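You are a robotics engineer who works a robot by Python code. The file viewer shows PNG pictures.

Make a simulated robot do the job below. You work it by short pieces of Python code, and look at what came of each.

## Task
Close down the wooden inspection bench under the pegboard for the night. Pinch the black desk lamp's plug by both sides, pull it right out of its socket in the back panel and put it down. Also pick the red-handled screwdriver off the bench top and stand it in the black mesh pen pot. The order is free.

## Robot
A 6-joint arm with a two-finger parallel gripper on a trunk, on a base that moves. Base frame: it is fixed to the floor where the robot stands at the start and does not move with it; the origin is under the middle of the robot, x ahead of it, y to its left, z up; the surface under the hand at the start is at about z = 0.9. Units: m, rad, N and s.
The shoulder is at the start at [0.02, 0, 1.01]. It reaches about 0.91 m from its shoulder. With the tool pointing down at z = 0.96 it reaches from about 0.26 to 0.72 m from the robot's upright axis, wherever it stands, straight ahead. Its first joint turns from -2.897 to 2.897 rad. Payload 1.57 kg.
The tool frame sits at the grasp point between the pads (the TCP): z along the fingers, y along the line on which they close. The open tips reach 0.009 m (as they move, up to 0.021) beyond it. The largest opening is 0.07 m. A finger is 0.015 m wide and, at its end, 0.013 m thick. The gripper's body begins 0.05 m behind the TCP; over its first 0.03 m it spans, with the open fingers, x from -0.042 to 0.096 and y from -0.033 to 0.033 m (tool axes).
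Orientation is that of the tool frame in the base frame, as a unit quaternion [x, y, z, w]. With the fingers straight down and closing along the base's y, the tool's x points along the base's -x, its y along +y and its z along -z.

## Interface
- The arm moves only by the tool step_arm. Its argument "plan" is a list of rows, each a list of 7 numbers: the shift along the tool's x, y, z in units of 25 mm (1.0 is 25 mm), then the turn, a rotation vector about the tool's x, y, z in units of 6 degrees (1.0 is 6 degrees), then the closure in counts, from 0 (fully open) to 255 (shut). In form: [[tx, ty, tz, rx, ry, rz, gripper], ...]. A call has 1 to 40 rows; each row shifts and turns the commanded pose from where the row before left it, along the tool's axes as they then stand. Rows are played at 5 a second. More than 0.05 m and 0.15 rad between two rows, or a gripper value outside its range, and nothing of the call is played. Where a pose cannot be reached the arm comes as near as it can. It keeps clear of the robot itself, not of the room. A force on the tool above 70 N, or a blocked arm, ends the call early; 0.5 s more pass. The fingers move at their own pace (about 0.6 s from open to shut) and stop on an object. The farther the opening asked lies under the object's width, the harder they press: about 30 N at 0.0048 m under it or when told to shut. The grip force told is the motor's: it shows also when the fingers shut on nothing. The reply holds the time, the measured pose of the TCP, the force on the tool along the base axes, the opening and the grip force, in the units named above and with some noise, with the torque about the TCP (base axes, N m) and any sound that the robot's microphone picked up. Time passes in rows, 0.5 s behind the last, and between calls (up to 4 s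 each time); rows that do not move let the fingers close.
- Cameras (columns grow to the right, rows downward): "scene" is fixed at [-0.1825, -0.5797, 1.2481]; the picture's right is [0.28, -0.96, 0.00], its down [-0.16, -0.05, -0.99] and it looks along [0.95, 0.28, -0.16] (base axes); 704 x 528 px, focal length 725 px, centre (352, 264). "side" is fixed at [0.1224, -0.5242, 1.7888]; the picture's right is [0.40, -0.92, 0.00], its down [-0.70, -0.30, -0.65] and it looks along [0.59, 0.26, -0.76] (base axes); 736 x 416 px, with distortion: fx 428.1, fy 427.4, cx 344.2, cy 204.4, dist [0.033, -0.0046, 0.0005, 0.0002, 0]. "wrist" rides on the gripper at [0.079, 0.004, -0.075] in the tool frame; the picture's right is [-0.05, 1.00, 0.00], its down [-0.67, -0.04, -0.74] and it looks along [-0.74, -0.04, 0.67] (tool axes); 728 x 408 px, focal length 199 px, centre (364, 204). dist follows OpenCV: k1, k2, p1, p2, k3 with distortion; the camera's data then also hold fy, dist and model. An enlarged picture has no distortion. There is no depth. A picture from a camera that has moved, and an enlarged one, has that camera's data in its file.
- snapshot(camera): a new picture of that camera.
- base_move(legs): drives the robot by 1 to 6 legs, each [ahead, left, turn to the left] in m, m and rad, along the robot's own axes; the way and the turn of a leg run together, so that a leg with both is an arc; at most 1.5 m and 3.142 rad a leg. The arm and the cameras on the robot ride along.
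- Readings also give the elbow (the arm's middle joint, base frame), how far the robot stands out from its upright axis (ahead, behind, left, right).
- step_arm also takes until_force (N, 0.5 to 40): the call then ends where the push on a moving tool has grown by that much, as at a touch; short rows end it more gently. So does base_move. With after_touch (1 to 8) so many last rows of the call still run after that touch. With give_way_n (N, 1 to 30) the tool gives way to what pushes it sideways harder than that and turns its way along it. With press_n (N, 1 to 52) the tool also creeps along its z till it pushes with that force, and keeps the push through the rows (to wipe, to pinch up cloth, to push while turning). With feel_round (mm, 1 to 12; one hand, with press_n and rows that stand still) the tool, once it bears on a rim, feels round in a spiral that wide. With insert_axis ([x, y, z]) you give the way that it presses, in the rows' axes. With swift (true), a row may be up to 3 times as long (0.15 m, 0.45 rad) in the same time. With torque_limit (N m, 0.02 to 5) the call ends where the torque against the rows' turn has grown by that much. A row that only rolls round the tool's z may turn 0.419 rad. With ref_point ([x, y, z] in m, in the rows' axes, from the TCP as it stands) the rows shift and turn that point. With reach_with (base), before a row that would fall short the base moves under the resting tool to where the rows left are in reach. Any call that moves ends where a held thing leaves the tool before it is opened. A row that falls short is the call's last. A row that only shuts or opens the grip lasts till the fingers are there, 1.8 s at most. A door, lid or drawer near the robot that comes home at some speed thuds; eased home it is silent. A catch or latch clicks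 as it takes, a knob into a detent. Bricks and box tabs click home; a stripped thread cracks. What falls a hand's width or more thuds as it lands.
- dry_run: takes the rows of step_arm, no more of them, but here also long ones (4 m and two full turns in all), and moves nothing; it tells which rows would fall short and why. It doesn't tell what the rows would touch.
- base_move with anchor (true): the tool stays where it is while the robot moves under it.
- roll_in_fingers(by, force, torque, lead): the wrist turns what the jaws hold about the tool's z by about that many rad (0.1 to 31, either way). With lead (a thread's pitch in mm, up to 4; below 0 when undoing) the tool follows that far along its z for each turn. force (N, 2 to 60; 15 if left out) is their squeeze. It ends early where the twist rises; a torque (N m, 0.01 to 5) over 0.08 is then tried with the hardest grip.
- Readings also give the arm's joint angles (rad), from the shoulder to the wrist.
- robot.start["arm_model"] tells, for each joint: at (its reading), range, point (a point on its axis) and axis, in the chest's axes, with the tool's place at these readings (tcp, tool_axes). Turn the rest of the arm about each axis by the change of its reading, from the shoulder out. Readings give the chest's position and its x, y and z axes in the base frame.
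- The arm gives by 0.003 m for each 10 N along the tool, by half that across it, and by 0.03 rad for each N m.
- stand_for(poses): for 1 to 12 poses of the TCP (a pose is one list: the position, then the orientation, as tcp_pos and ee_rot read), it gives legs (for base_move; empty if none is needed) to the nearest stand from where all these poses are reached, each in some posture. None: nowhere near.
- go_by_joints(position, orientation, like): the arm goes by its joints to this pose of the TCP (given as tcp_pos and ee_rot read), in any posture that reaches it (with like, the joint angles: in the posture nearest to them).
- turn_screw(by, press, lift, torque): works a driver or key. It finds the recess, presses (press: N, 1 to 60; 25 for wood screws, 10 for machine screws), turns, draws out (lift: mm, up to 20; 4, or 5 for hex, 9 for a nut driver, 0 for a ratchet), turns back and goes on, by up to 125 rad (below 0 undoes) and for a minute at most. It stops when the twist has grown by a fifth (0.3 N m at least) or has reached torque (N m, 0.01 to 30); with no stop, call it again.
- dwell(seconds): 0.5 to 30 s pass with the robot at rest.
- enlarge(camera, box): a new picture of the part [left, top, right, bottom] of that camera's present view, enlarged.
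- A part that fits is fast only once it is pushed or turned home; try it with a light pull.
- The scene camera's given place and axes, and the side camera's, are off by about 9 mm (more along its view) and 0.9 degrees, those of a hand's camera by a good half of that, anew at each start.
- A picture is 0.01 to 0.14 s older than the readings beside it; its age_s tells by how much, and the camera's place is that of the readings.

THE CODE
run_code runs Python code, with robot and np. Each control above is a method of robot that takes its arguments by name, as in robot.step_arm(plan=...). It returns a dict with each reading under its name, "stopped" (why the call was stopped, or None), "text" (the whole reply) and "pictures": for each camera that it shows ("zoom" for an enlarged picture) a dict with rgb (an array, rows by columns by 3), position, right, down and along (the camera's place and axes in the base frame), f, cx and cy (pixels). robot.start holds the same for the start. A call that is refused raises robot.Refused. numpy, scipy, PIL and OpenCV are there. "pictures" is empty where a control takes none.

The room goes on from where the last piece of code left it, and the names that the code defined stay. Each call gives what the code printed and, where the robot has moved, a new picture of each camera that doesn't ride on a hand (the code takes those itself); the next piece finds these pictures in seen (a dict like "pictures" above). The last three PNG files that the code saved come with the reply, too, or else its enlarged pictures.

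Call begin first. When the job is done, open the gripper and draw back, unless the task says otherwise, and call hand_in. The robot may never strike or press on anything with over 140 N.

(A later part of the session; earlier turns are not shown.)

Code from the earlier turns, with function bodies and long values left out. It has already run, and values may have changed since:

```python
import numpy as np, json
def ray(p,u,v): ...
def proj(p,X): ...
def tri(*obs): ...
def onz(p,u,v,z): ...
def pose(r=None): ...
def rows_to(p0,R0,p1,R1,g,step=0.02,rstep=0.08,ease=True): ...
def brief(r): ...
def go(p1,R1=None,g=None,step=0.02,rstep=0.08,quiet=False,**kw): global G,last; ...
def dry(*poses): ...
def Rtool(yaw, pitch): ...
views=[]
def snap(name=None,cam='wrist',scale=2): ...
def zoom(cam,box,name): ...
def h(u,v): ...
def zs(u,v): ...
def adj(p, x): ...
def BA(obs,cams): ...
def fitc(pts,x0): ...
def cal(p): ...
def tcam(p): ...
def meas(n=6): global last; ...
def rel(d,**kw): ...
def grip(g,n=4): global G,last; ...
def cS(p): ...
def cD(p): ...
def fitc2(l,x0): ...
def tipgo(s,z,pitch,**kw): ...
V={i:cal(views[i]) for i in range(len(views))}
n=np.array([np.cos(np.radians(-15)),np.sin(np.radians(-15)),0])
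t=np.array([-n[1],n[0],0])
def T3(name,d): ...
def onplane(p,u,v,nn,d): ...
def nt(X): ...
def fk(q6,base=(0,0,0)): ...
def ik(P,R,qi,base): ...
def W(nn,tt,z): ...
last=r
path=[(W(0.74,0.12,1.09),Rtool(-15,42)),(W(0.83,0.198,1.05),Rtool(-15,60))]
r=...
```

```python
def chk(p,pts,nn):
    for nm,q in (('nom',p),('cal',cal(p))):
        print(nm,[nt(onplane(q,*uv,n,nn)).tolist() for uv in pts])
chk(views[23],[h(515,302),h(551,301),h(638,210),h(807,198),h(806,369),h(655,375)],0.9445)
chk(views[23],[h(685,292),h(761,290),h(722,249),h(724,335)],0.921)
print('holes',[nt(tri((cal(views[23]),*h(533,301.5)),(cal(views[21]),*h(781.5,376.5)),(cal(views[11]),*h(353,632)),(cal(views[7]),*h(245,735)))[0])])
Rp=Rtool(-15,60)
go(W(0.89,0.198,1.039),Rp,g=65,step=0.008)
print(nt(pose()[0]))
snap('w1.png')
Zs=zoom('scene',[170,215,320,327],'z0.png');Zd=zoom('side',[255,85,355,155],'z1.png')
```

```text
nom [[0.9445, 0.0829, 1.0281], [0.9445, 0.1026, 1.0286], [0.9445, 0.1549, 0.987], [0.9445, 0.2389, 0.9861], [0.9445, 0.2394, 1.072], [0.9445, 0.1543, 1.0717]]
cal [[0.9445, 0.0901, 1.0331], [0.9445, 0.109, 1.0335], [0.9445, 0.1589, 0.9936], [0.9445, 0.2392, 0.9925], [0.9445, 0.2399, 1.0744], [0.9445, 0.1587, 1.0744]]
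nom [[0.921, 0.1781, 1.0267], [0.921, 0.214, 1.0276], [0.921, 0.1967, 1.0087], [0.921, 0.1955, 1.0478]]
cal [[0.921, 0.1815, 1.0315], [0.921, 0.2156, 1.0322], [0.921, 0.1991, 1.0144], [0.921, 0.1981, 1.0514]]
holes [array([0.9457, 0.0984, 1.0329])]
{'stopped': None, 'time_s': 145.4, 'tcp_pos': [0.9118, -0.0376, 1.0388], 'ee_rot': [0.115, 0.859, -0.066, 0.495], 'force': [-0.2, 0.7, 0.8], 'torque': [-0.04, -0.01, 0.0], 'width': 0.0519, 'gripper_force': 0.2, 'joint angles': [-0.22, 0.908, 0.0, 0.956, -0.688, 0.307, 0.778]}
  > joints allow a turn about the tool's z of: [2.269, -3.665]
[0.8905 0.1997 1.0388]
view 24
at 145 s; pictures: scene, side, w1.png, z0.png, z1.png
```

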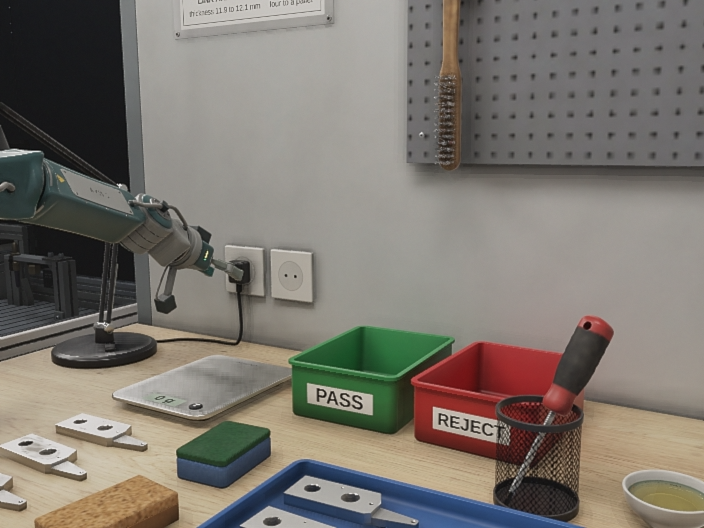

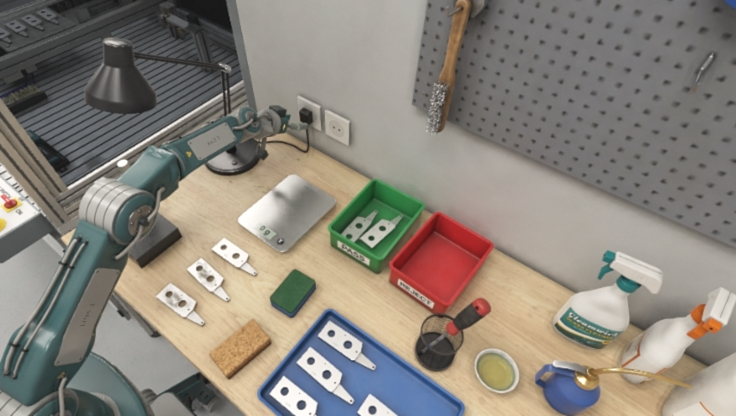

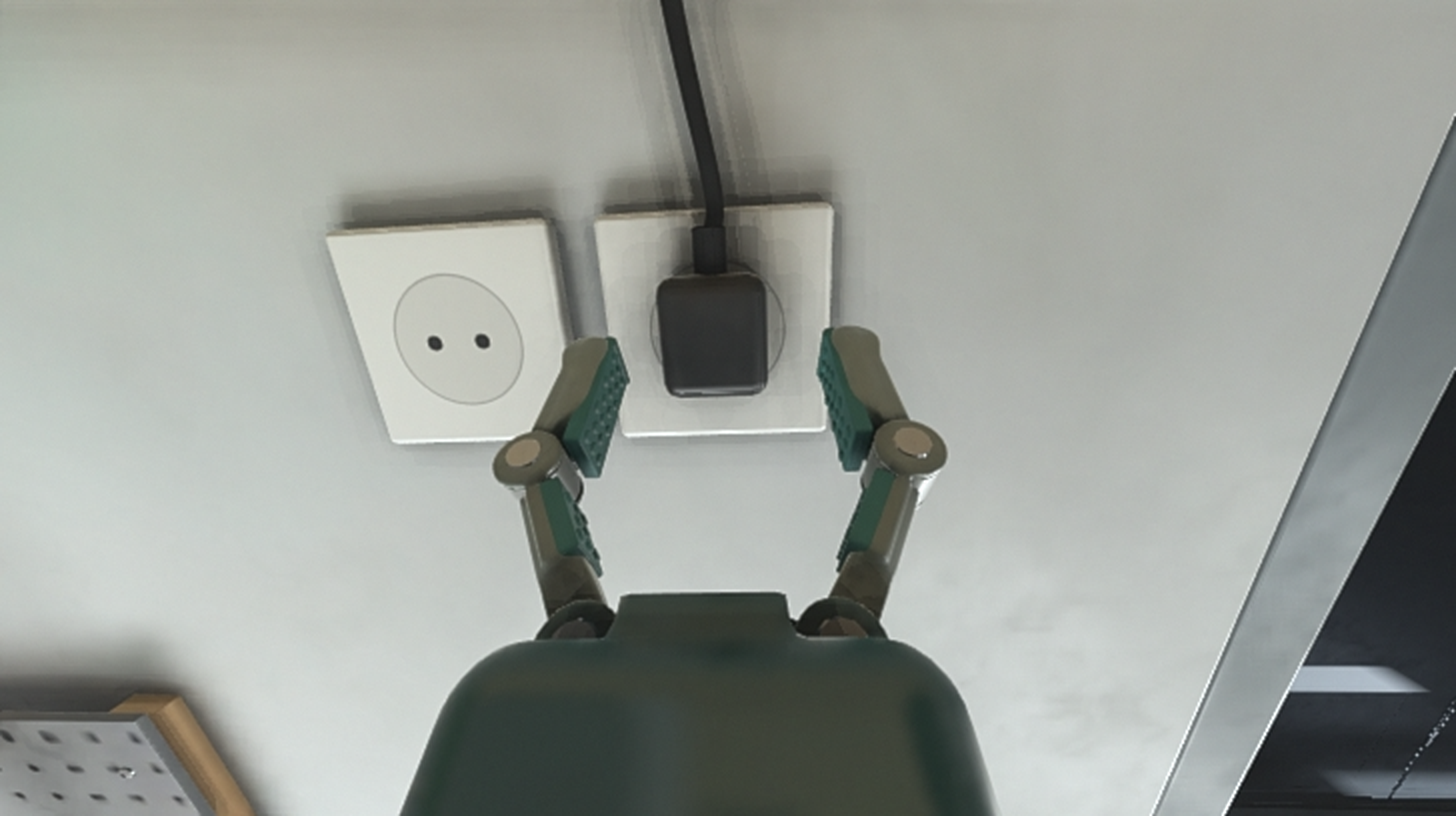

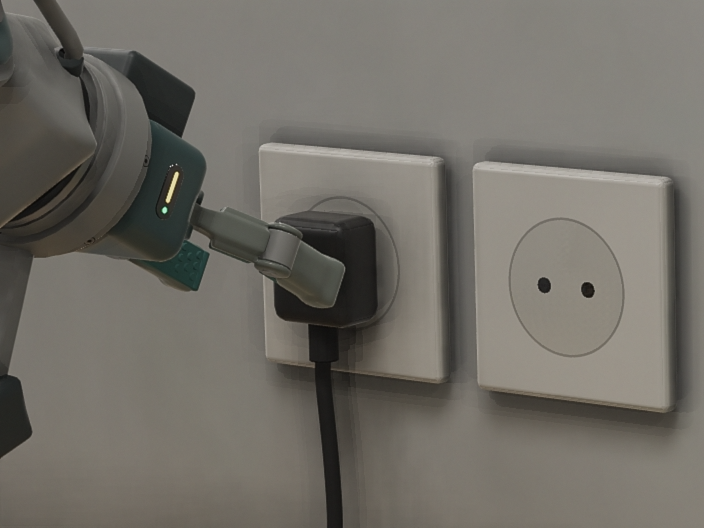

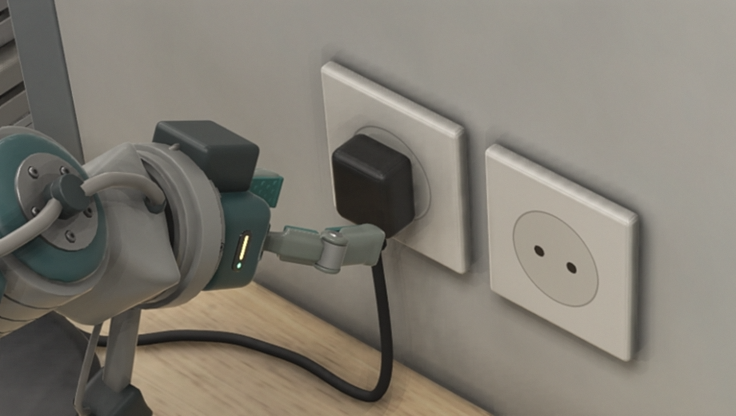

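```python
a,b=cS(Zs),cD(Zd)
for u,w in [((346,263),(385,230)),((333,307),(377,265))]:
    X,e=tri((a,*u),(b,*w));print(nt(X),e,pose()[1].inv().apply(X-pose()[0]).round(4))
chk(views[24],[h(658,336),h(768,333),h(712,274),h(715,396)],0.921)
rel(-0.003*t+0.015*n,step=0.004,until_force=4);print(nt(pose()[0]))
if not last['stopped']:
    rel(0.024*n,step=0.0012,until_force=3);print(nt(pose()[0]))
meas(3)
snap('w1.png')
Zs=zoom('scene',[190,230,300,312],'z0.png');Zd=zoom('side',[270,90,345,145],'z1.png')
```

```text
[0.9033 0.1641 1.0431] [0.0008, 0.0008] [-0.0103 -0.0355  0.0091]
[0.8949 0.1631 1.0287] [0.0005, 0.0005] [ 0.0064 -0.0366  0.009 ]
nom [[0.921, 0.1773, 1.0253], [0.921, 0.2143, 1.0259], [0.921, 0.1968, 1.0064], [0.921, 0.1953, 1.0471]]
cal [[0.921, 0.1819, 1.0293], [0.921, 0.2161, 1.0298], [0.921, 0.1998, 1.0118], [0.921, 0.1986, 1.0494]]
{'stopped': None, 'time_s': 147.1, 'tcp_pos': [0.9257, -0.0445, 1.0386], 'ee_rot': [0.115, 0.858, -0.066, 0.496], 'force': [0.0, 0.2, 0.8], 'torque': [0.01, 0.0, -0.01], 'width': 0.0519, 'gripper_force': 0.0, 'joint angles': [-0.211, 0.965, 0.0, 0.841, -0.571, 0.347, 0.653]}
  > joints allow a turn about the tool's z of: [2.269, -3.665]
[0.9057 0.1966 1.0386]
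{'stopped': None, 'time_s': 152.1, 'tcp_pos': [0.9493, -0.0516, 1.0407], 'ee_rot': [0.114, 0.858, -0.065, 0.496], 'force': [0.2, -0.4, -0.3], 'torque': [-0.03, -0.04, -0.01], 'width': 0.0519, 'gripper_force': 0.0, 'joint angles': [-0.202, 1.1, 0.0, 0.586, -0.417, 0.45, 0.483]}
  > joints allow a turn about the tool's z of: [2.443, -3.491]
[0.9303 0.1959 1.0407]
meas [ 0.9494 -0.0515  1.0409] sd [0. 0. 0.] F [-0.1  -0.4  -0.63] T [ 0.    -0.007  0.007] w 0.0519 0.0
view 25
at 154 s; pictures: scene, side, w1.png, z0.png, z1.png
```

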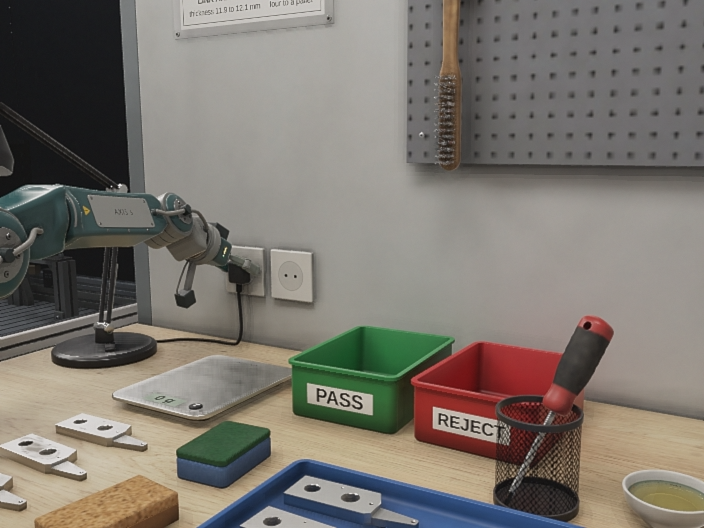

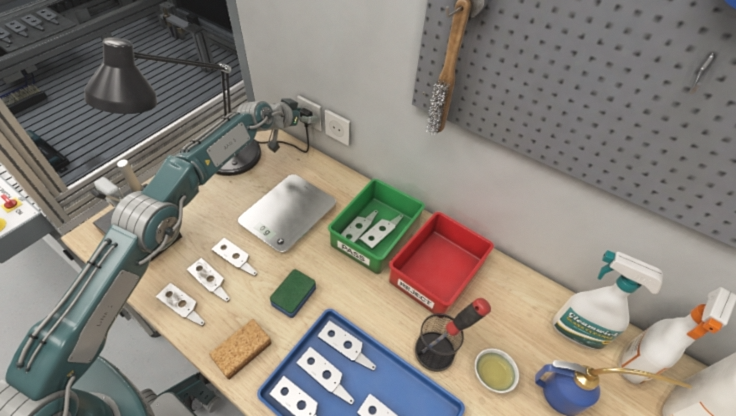

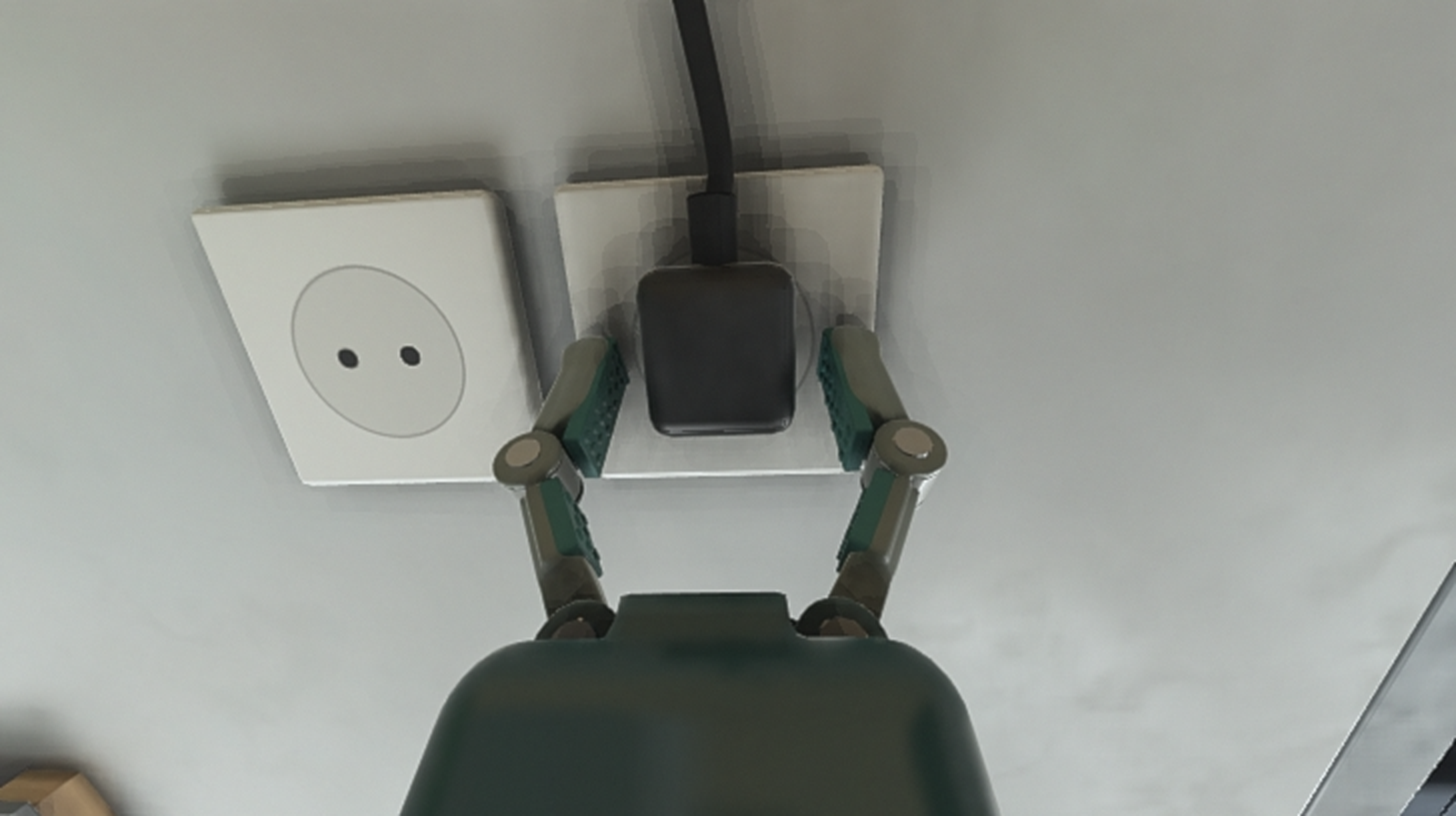

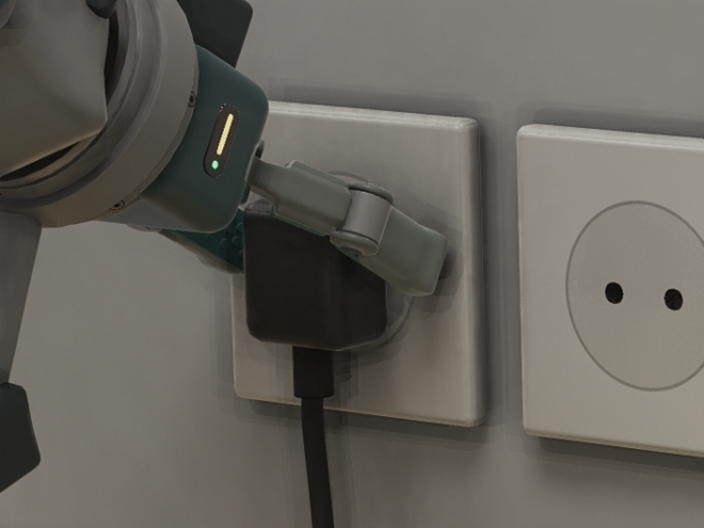

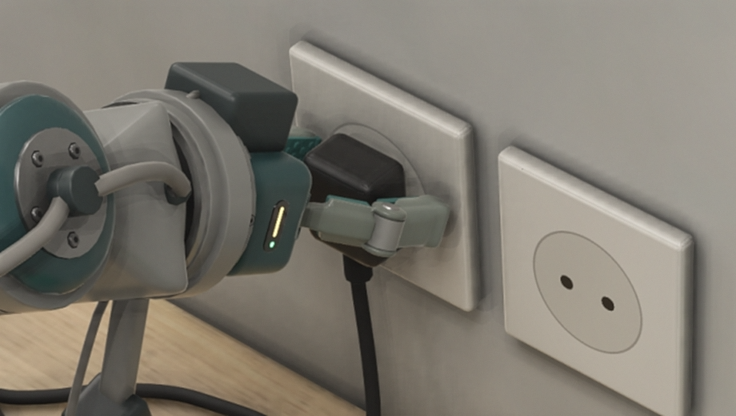

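```python
a,b=cS(Zs),cD(Zd)
for u,w in [((447,237),(450,208)),((432,294),(438,247))]:
    X,e=tri((a,*u),(b,*w));print(nt(X),e)
rel(-0.0035*n-0.001*t+[0,0,-0.006],step=0.002);print(nt(pose()[0]))
last=robot.step_arm(plan=[[0,0,0,0,0,0,g] for g in (80,95,108,108,108)]);G=108;brief(last);print(nt(pose()[0]))
snap('w1.png')
Zs=zoom('scene',[190,230,300,312],'z0.png');Zd=zoom('side',[270,90,345,145],'z1.png')
```

```text
[0.9391 0.1579 1.0451] [0.0004, 0.0004]
[0.9329 0.1588 1.0306] [0.0007, 0.0007]
{'stopped': None, 'time_s': 155.1, 'tcp_pos': [0.9455, -0.0534, 1.0343], 'ee_rot': [0.115, 0.859, -0.067, 0.495], 'force': [0.6, 0.0, 0.4], 'torque': [0.02, 0.01, 0.0], 'width': 0.0519, 'gripper_force': 0.1, 'joint angles': [-0.202, 1.077, 0.0, 0.644, -0.45, 0.417, 0.52]}
  > joints allow a turn about the tool's z of: [2.443, -3.491]
[0.9271 0.1931 1.0343]
{'stopped': None, 'time_s': 156.8, 'tcp_pos': [0.9457, -0.0536, 1.0343], 'ee_rot': [0.115, 0.859, -0.067, 0.494], 'force': [0.7, 0.7, -0.2], 'torque': [0.02, -0.02, 0.02], 'width': 0.0408, 'gripper_force': 0.1, 'joint angles': [-0.202, 1.08, 0.0, 0.635, -0.445, 0.424, 0.513]}
  > mean force: [0.18, -0.02, 0.09]
  > joints allow a turn about the tool's z of: [2.443, -3.491]
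[0.9273 0.193  1.0343]
view 26
at 157 s; pictures: scene, side, w1.png, z0.png, z1.png
```

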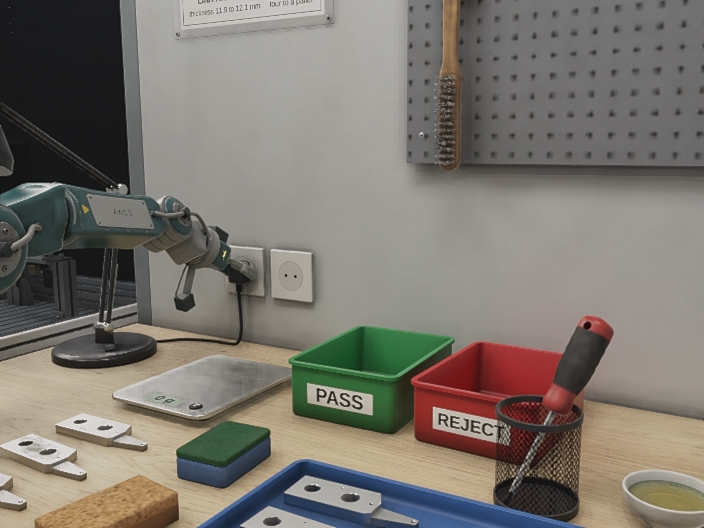

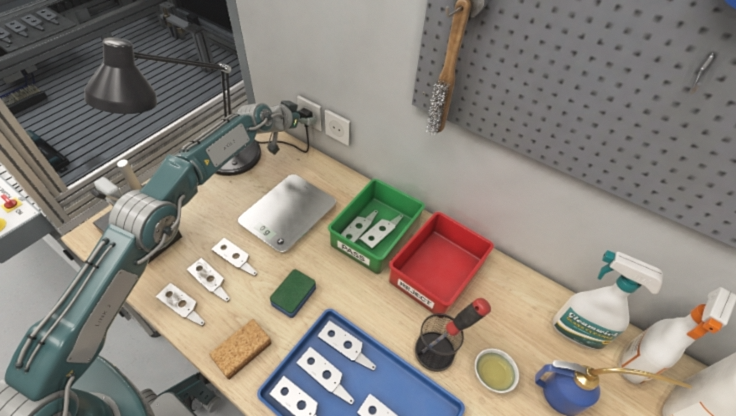

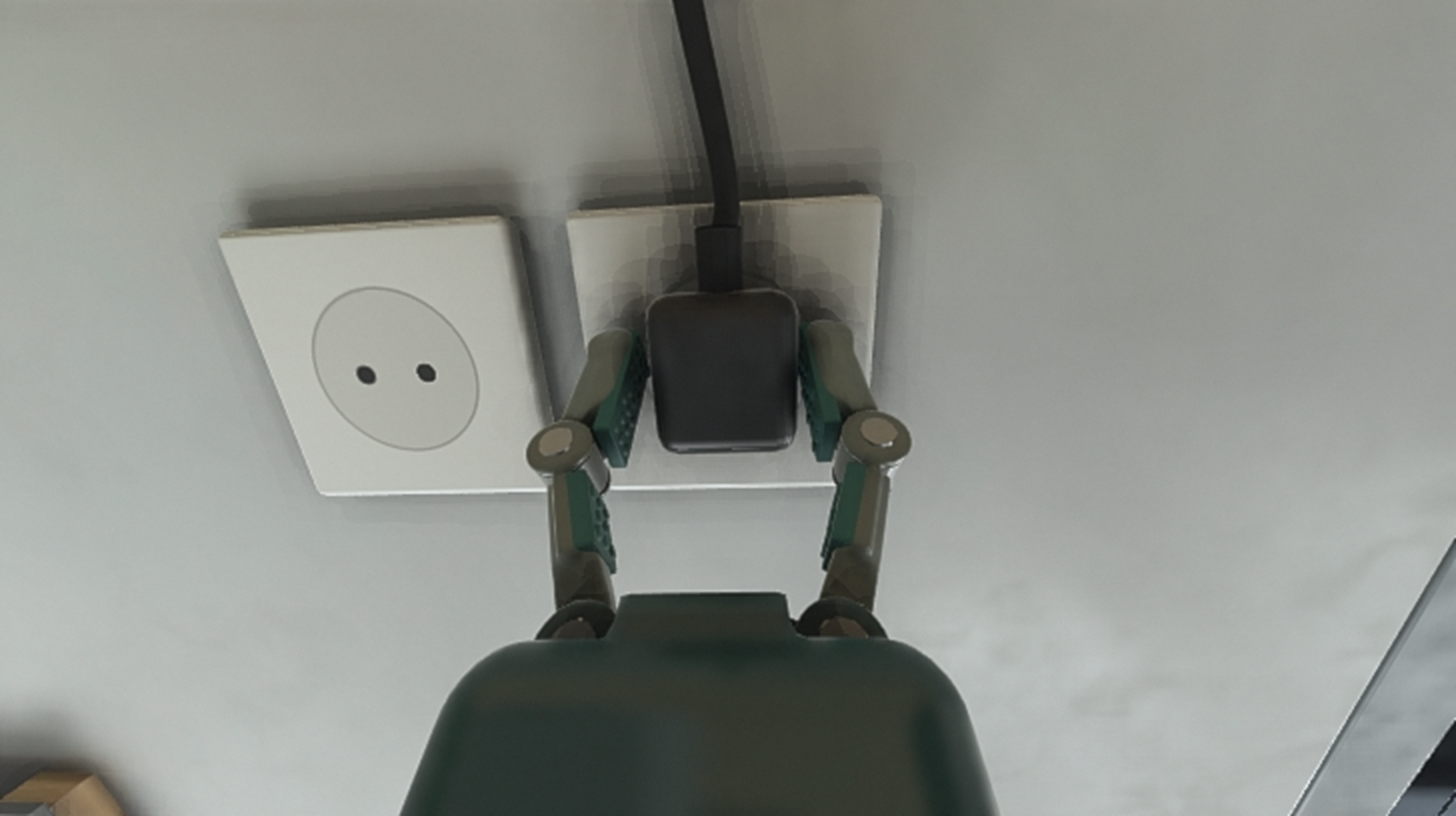

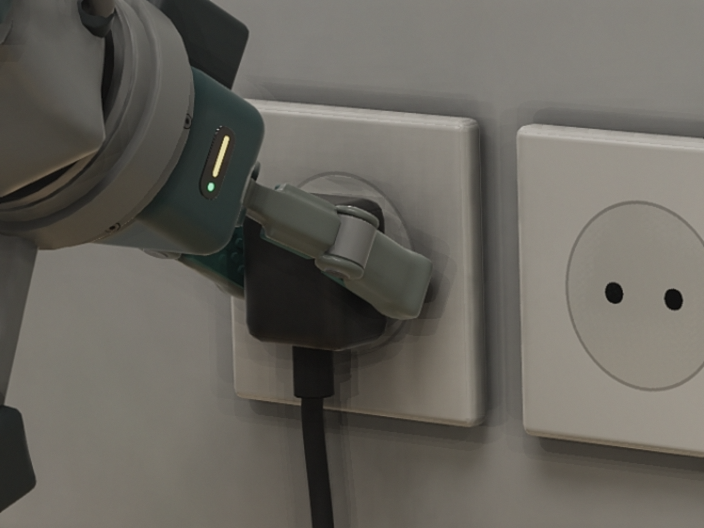

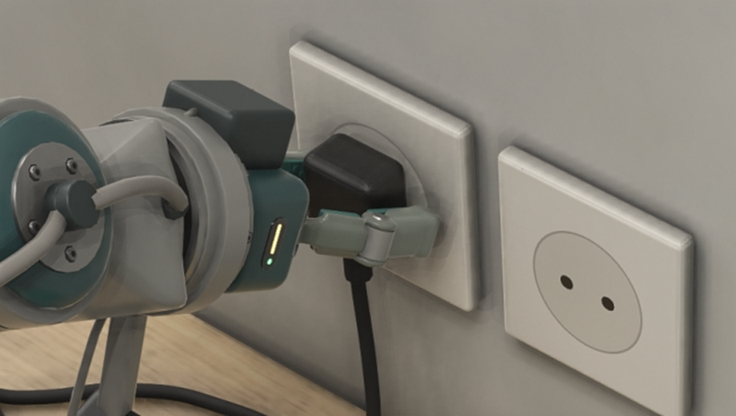

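```python
last=robot.step_arm(plan=[[0,0,0,0,0,0,g] for g in (122,135,150,170,255,255,255)]);G=255;brief(last)
meas(3);print(nt(pose()[0]))
snap('w1.png')
Zs=zoom('scene',[190,230,300,312],'z0.png');Zd=zoom('side',[270,90,345,145],'z1.png')
```

```text
{'stopped': None, 'time_s': 158.8, 'tcp_pos': [0.9463, -0.0514, 1.0336], 'ee_rot': [0.112, 0.859, -0.066, 0.495], 'force': [-0.6, 3.6, -0.3], 'torque': [0.01, -0.01, 0.11], 'width': 0.0359, 'gripper_force': 28.7, 'joint angles': [-0.202, 1.075, 0.0, 0.646, -0.44, 0.417, 0.508]}
  > mean force: [-0.23, 2.01, 0.08]
  > joints allow a turn about the tool's z of: [2.443, -3.491]
meas [ 0.9463 -0.0514  1.0336] sd [0. 0. 0.] F [-0.    2.93  0.4 ] T [ 0.01  -0.03   0.017] w 0.0359 29.1
[0.9274 0.1953 1.0336]
view 27
at 160 s; pictures: scene, side, w1.png, z0.png, z1.png
```

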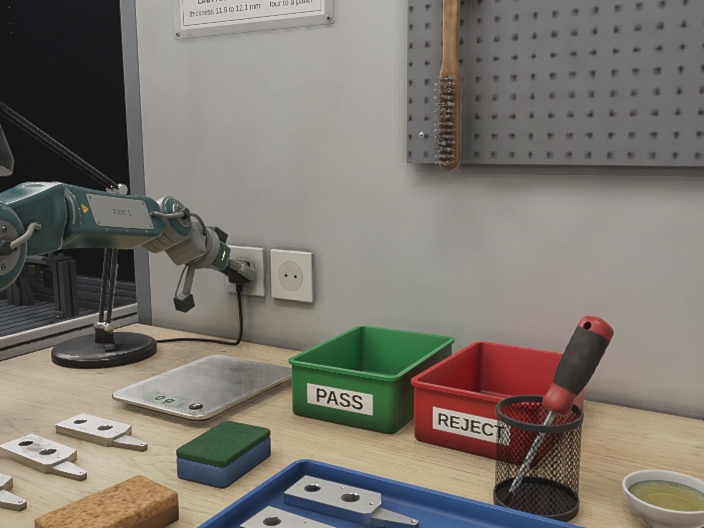

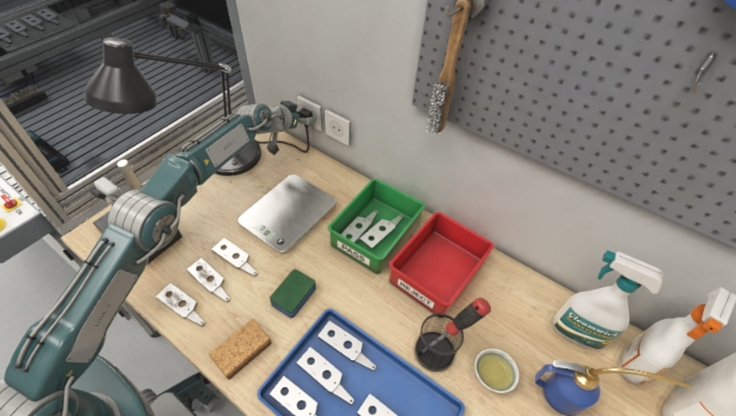

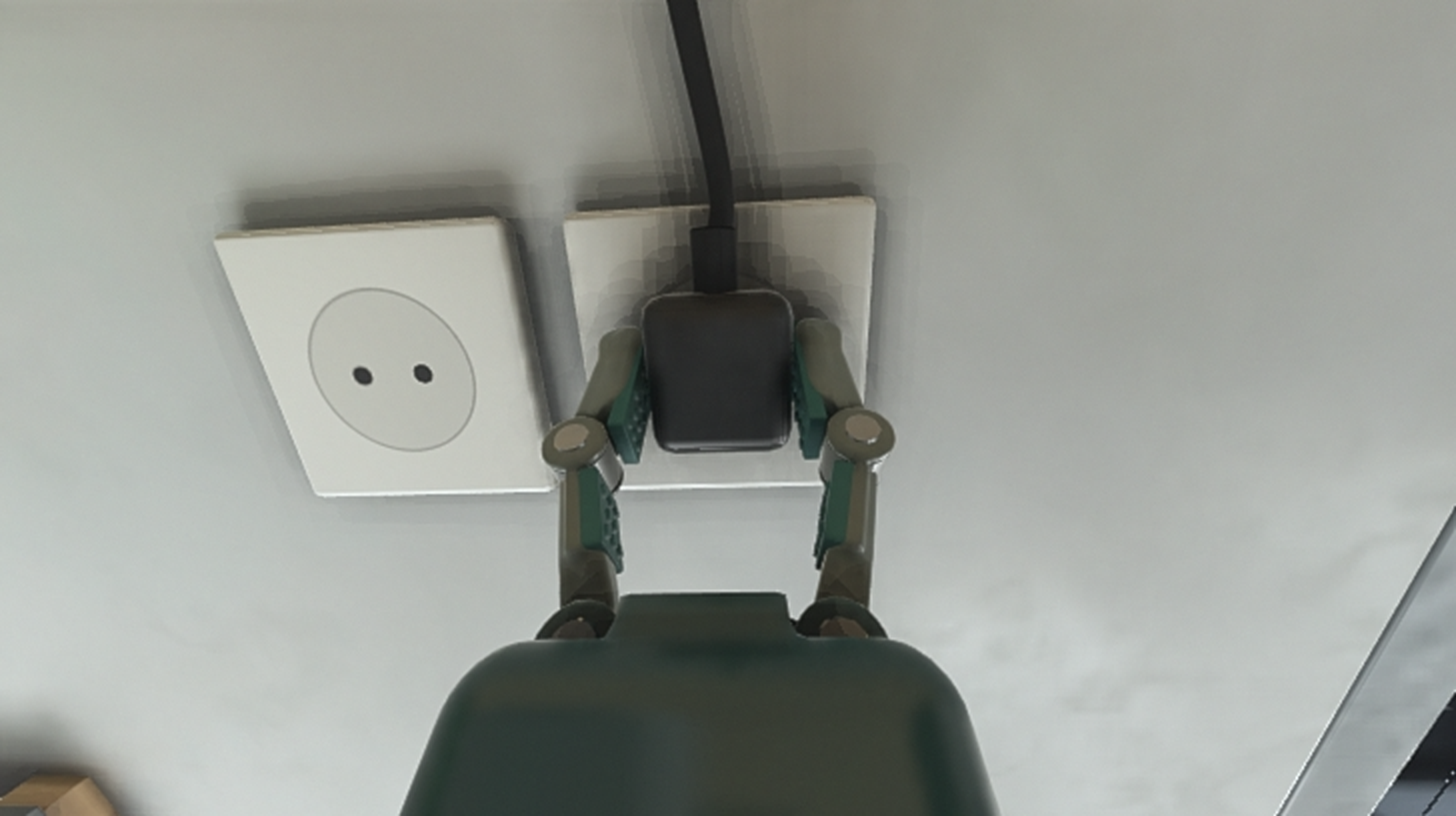

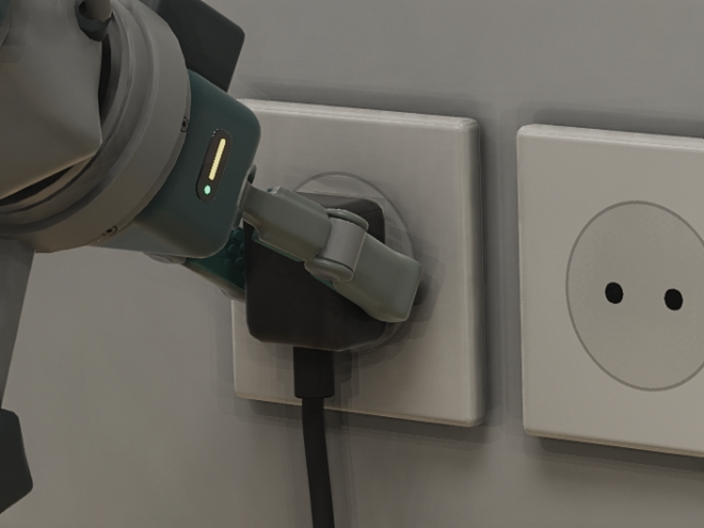

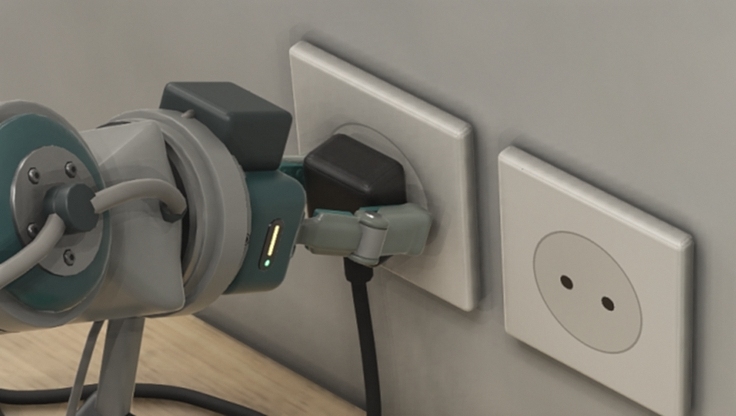

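```python
Pplug0,Rplug0=pose()
rel(0.0004*t,quiet=True)
for i in range(5):
    rel(-0.003*n,step=0.001,quiet=True)
    F=np.array(last['force']);print(i,nt(pose()[0]),'F',nt(F).round(1),last['torque'],last['width'],[l for l in last['text'].split('\n') if 'sound' in l or 'heard' in l])
    if last['stopped'] or abs(F@n)>42:break
snap('w1.png')
Zs=zoom('scene',[180,230,290,312],'z0.png');Zd=zoom('side',[265,90,340,145],'z1.png')
```

```text
0 [0.9274 0.1952 1.0335] F [8.4 3.3 0.9] [0.0, -0.08, 0.07] 0.0359 []
1 [0.9241 0.1965 1.0332] F [16.2  3.6  1.6] [0.0, -0.11, 0.07] 0.0359 []
2 [0.9198 0.196  1.0332] F [ 6.1  2.5 -0.2] [0.01, -0.03, 0.08] 0.0359 []
3 [0.9159 0.195  1.0353] F [5.2 2.4 0.1] [0.01, -0.03, 0.04] 0.0359 []
4 [0.9116 0.1948 1.0345] F [1.6 2.4 1.2] [-0.02, -0.05, 0.06] 0.0359 ['heard: pop']
view 28
at 168 s; pictures: scene, side, w1.png, z0.png, z1.png
```

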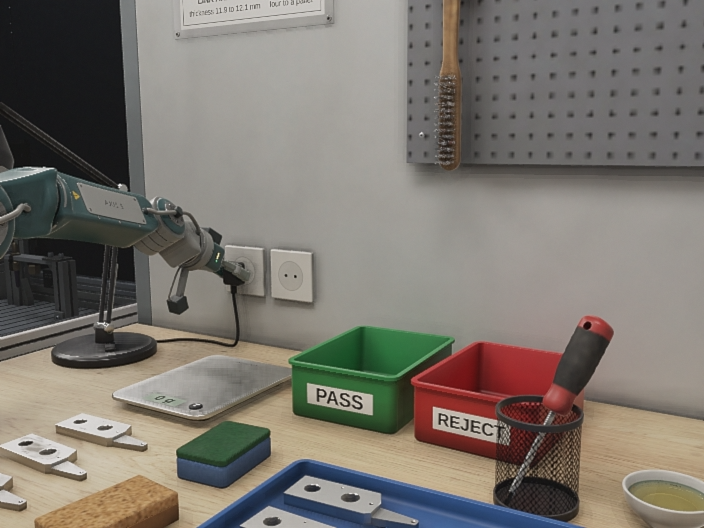

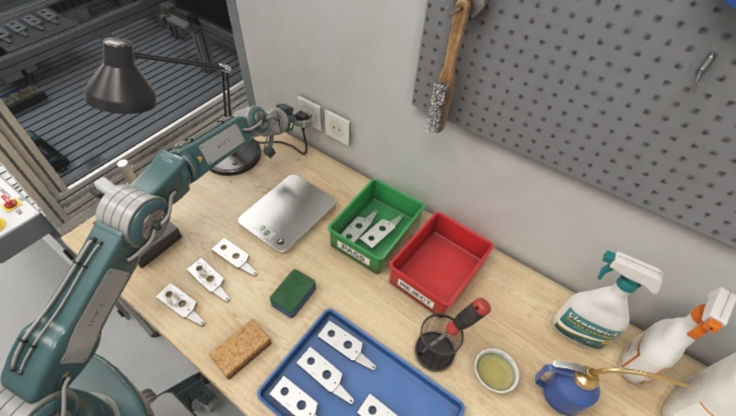

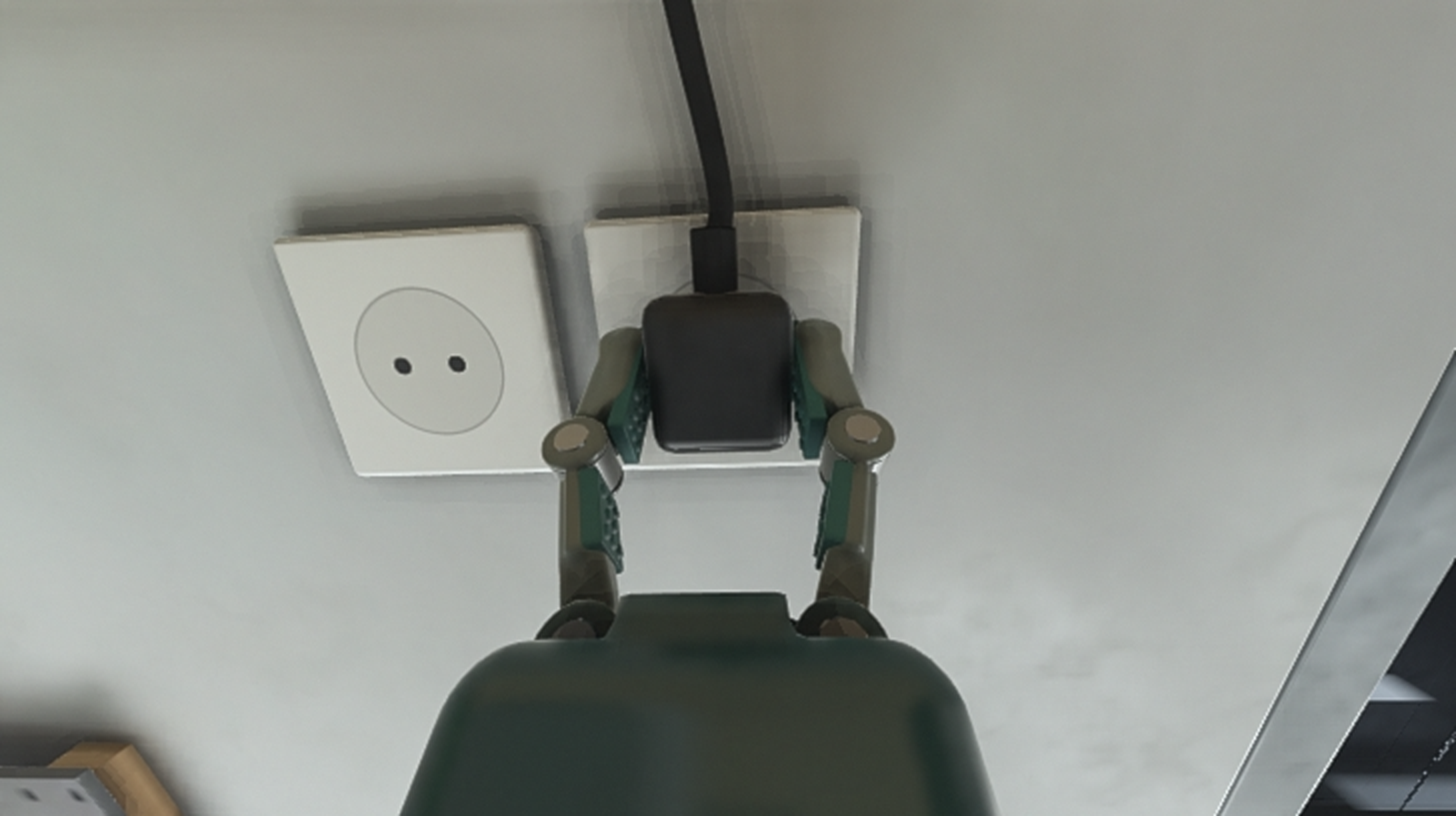

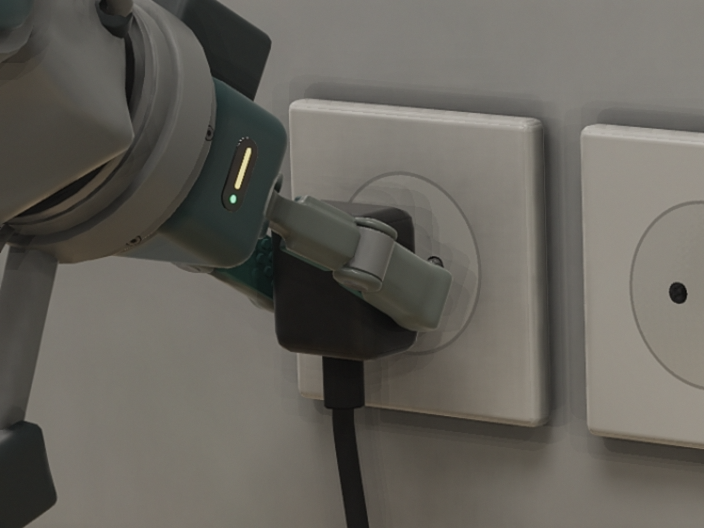

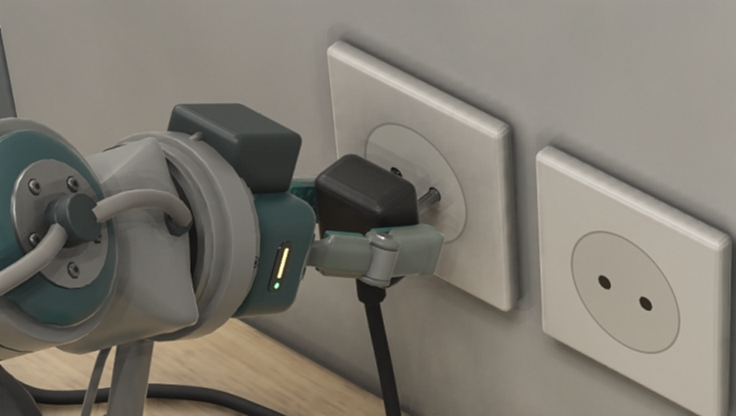

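```python
rel(-0.012*n+0.0005*t,step=0.0015);print(nt(pose()[0]))
if not last['stopped']:
    rel(-0.03*n,step=0.004,until_force=6);print(nt(pose()[0]))
meas(3)
snap('w1.png')
Zs=zoom('scene',[130,220,330,370],'z0.png');Zd=zoom('side',[230,85,360,190],'z1.png')
```

```text
{'stopped': None, 'time_s': 171.1, 'tcp_pos': [0.9202, -0.0447, 1.0339], 'ee_rot': [0.113, 0.859, -0.067, 0.495], 'force': [0.5, -0.3, -0.7], 'torque': [0.01, -0.02, 0.02], 'width': 0.0359, 'gripper_force': 29.3, 'joint angles': [-0.211, 0.941, 0.0, 0.906, -0.628, 0.314, 0.709]}
  > joints allow a turn about the tool's z of: [2.269, -3.665]
[0.9004 0.195  1.0339]
{'stopped': None, 'time_s': 173.7, 'tcp_pos': [0.8908, -0.0351, 1.0349], 'ee_rot': [0.112, 0.858, -0.066, 0.496], 'force': [0.4, -0.7, 0.7], 'torque': [-0.03, -0.03, -0.03], 'width': 0.0359, 'gripper_force': 29.0, 'joint angles': [-0.22, 0.833, 0.0, 1.107, -0.869, 0.251, 0.962]}
  > joints allow a turn about the tool's z of: [2.094, -4.014]
[0.8695 0.1967 1.0349]
meas [ 0.8908 -0.0352  1.0345] sd [0. 0. 0.] F [-0.07 -0.17 -0.27] T [-0.02  -0.003 -0.013] w 0.0359 28.6
view 29
at 175 s; pictures: scene, side, w1.png, z0.png, z1.png
```

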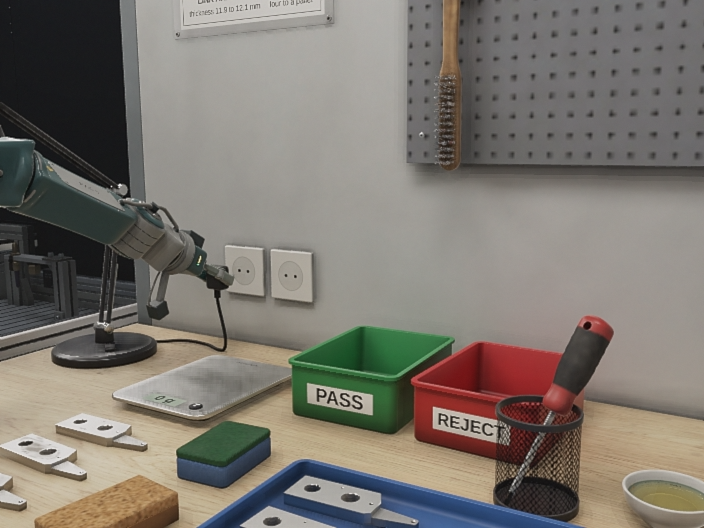

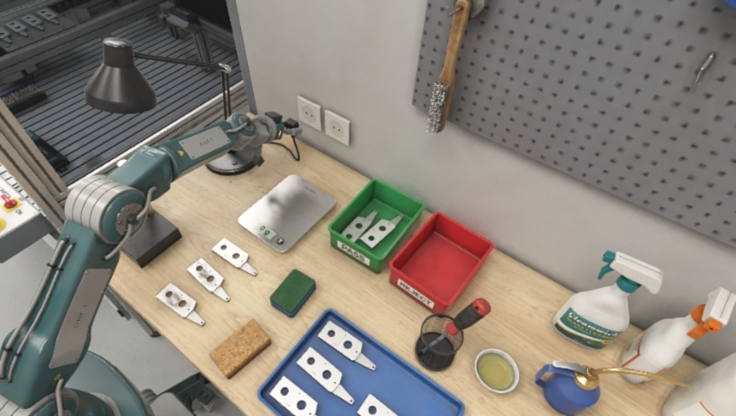

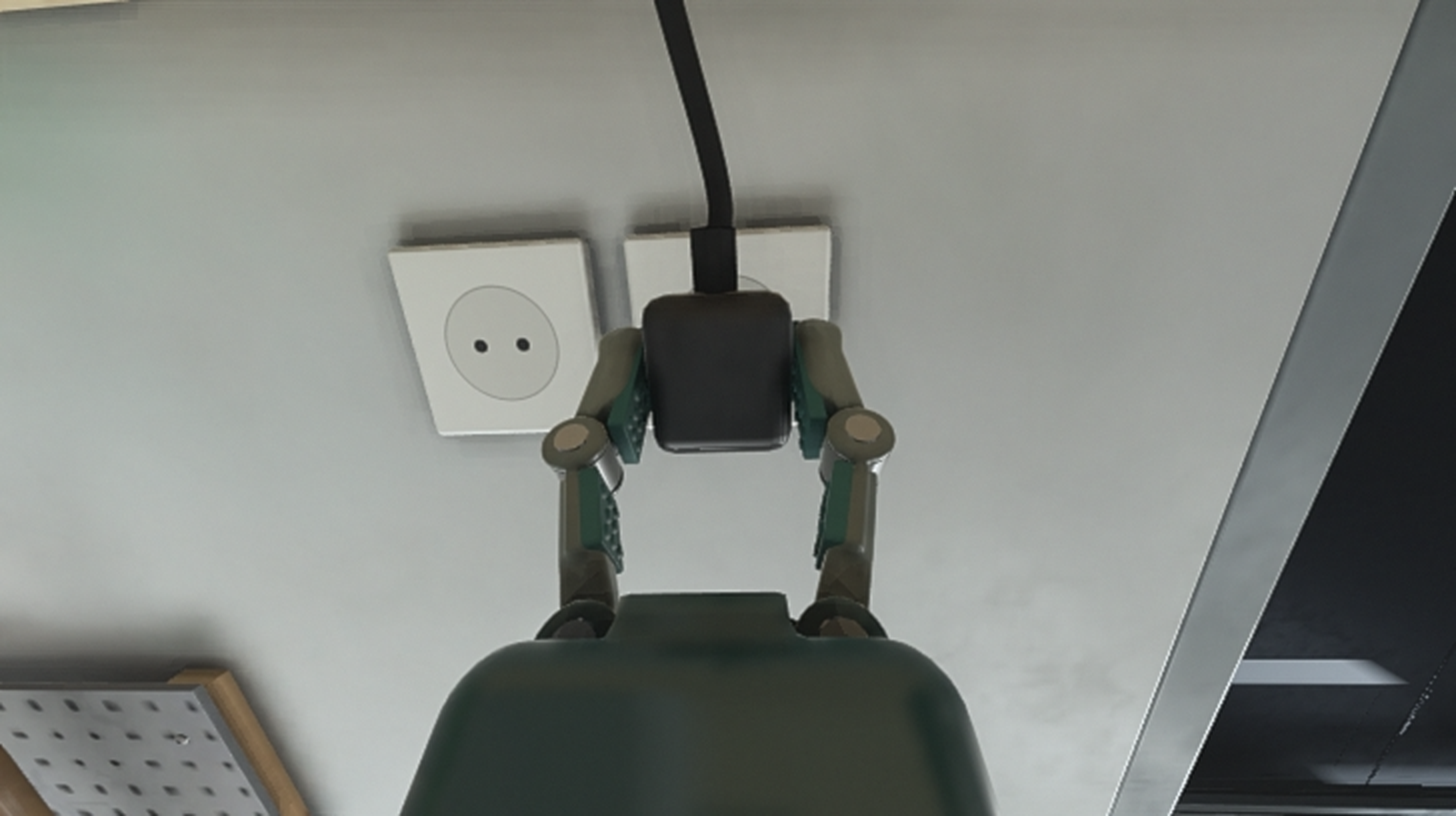

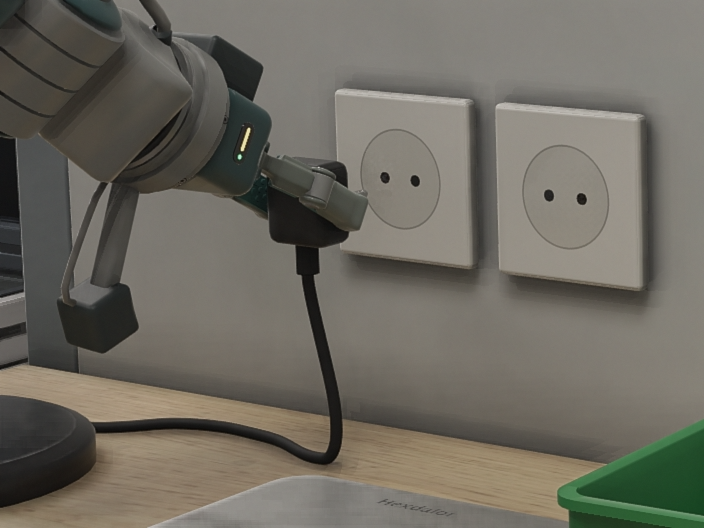

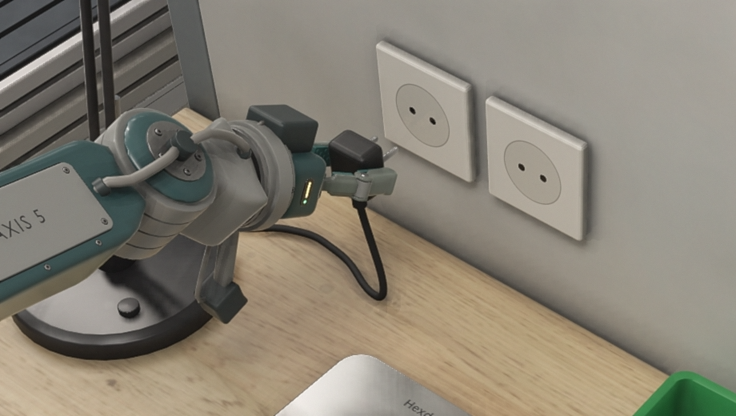

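```python
path=[(W(0.83,0.208,1.015),Rtool(-15,38)),(W(0.792,0.218,0.965),Rtool(-15,13))]
r=dry(*path,(W(0.792,0.218,0.915),Rtool(-15,13)))
if 'every row' in r['text']:
    for P,R in path:
        go(P,R,step=0.006,rstep=0.035,until_force=6);print(nt(pose()[0]))
        if last['stopped']:break
    snap('w1.png')
    Zs=zoom('scene',[70,270,270,420],'z0.png');Zd=zoom('side',[210,110,340,215],'z1.png')
```

```text
5 every row is in reach
{'stopped': None, 'time_s': 178.4, 'tcp_pos': [0.8554, -0.0142, 1.0138], 'ee_rot': [0.124, 0.936, -0.044, 0.326], 'force': [0.9, -1.2, -0.4], 'torque': [-0.02, -0.08, 0.0], 'width': 0.0359, 'gripper_force': 29.1, 'joint angles': [-0.236, 0.838, 0.0, 1.0, -0.241, 0.658, 0.379]}
  > joints allow a turn about the tool's z of: [2.618, -3.316]
[0.8299 0.2077 1.0138]
{'stopped': None, 'time_s': 182.0, 'tcp_pos': [0.821, 0.0037, 0.9656], 'ee_rot': [0.129, 0.985, -0.013, 0.111], 'force': [-0.3, -0.1, 0.8], 'torque': [0.0, -0.05, 0.01], 'width': 0.0359, 'gripper_force': 29.3, 'joint angles': [-0.234, 1.026, 0.0, 0.677, -0.051, 1.216, 0.243]}
  > joints allow a turn about the tool's z of: [2.618, -3.142]
[0.7921 0.2161 0.9656]
view 30
at 182 s; pictures: scene, side, w1.png, z0.png, z1.png
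```

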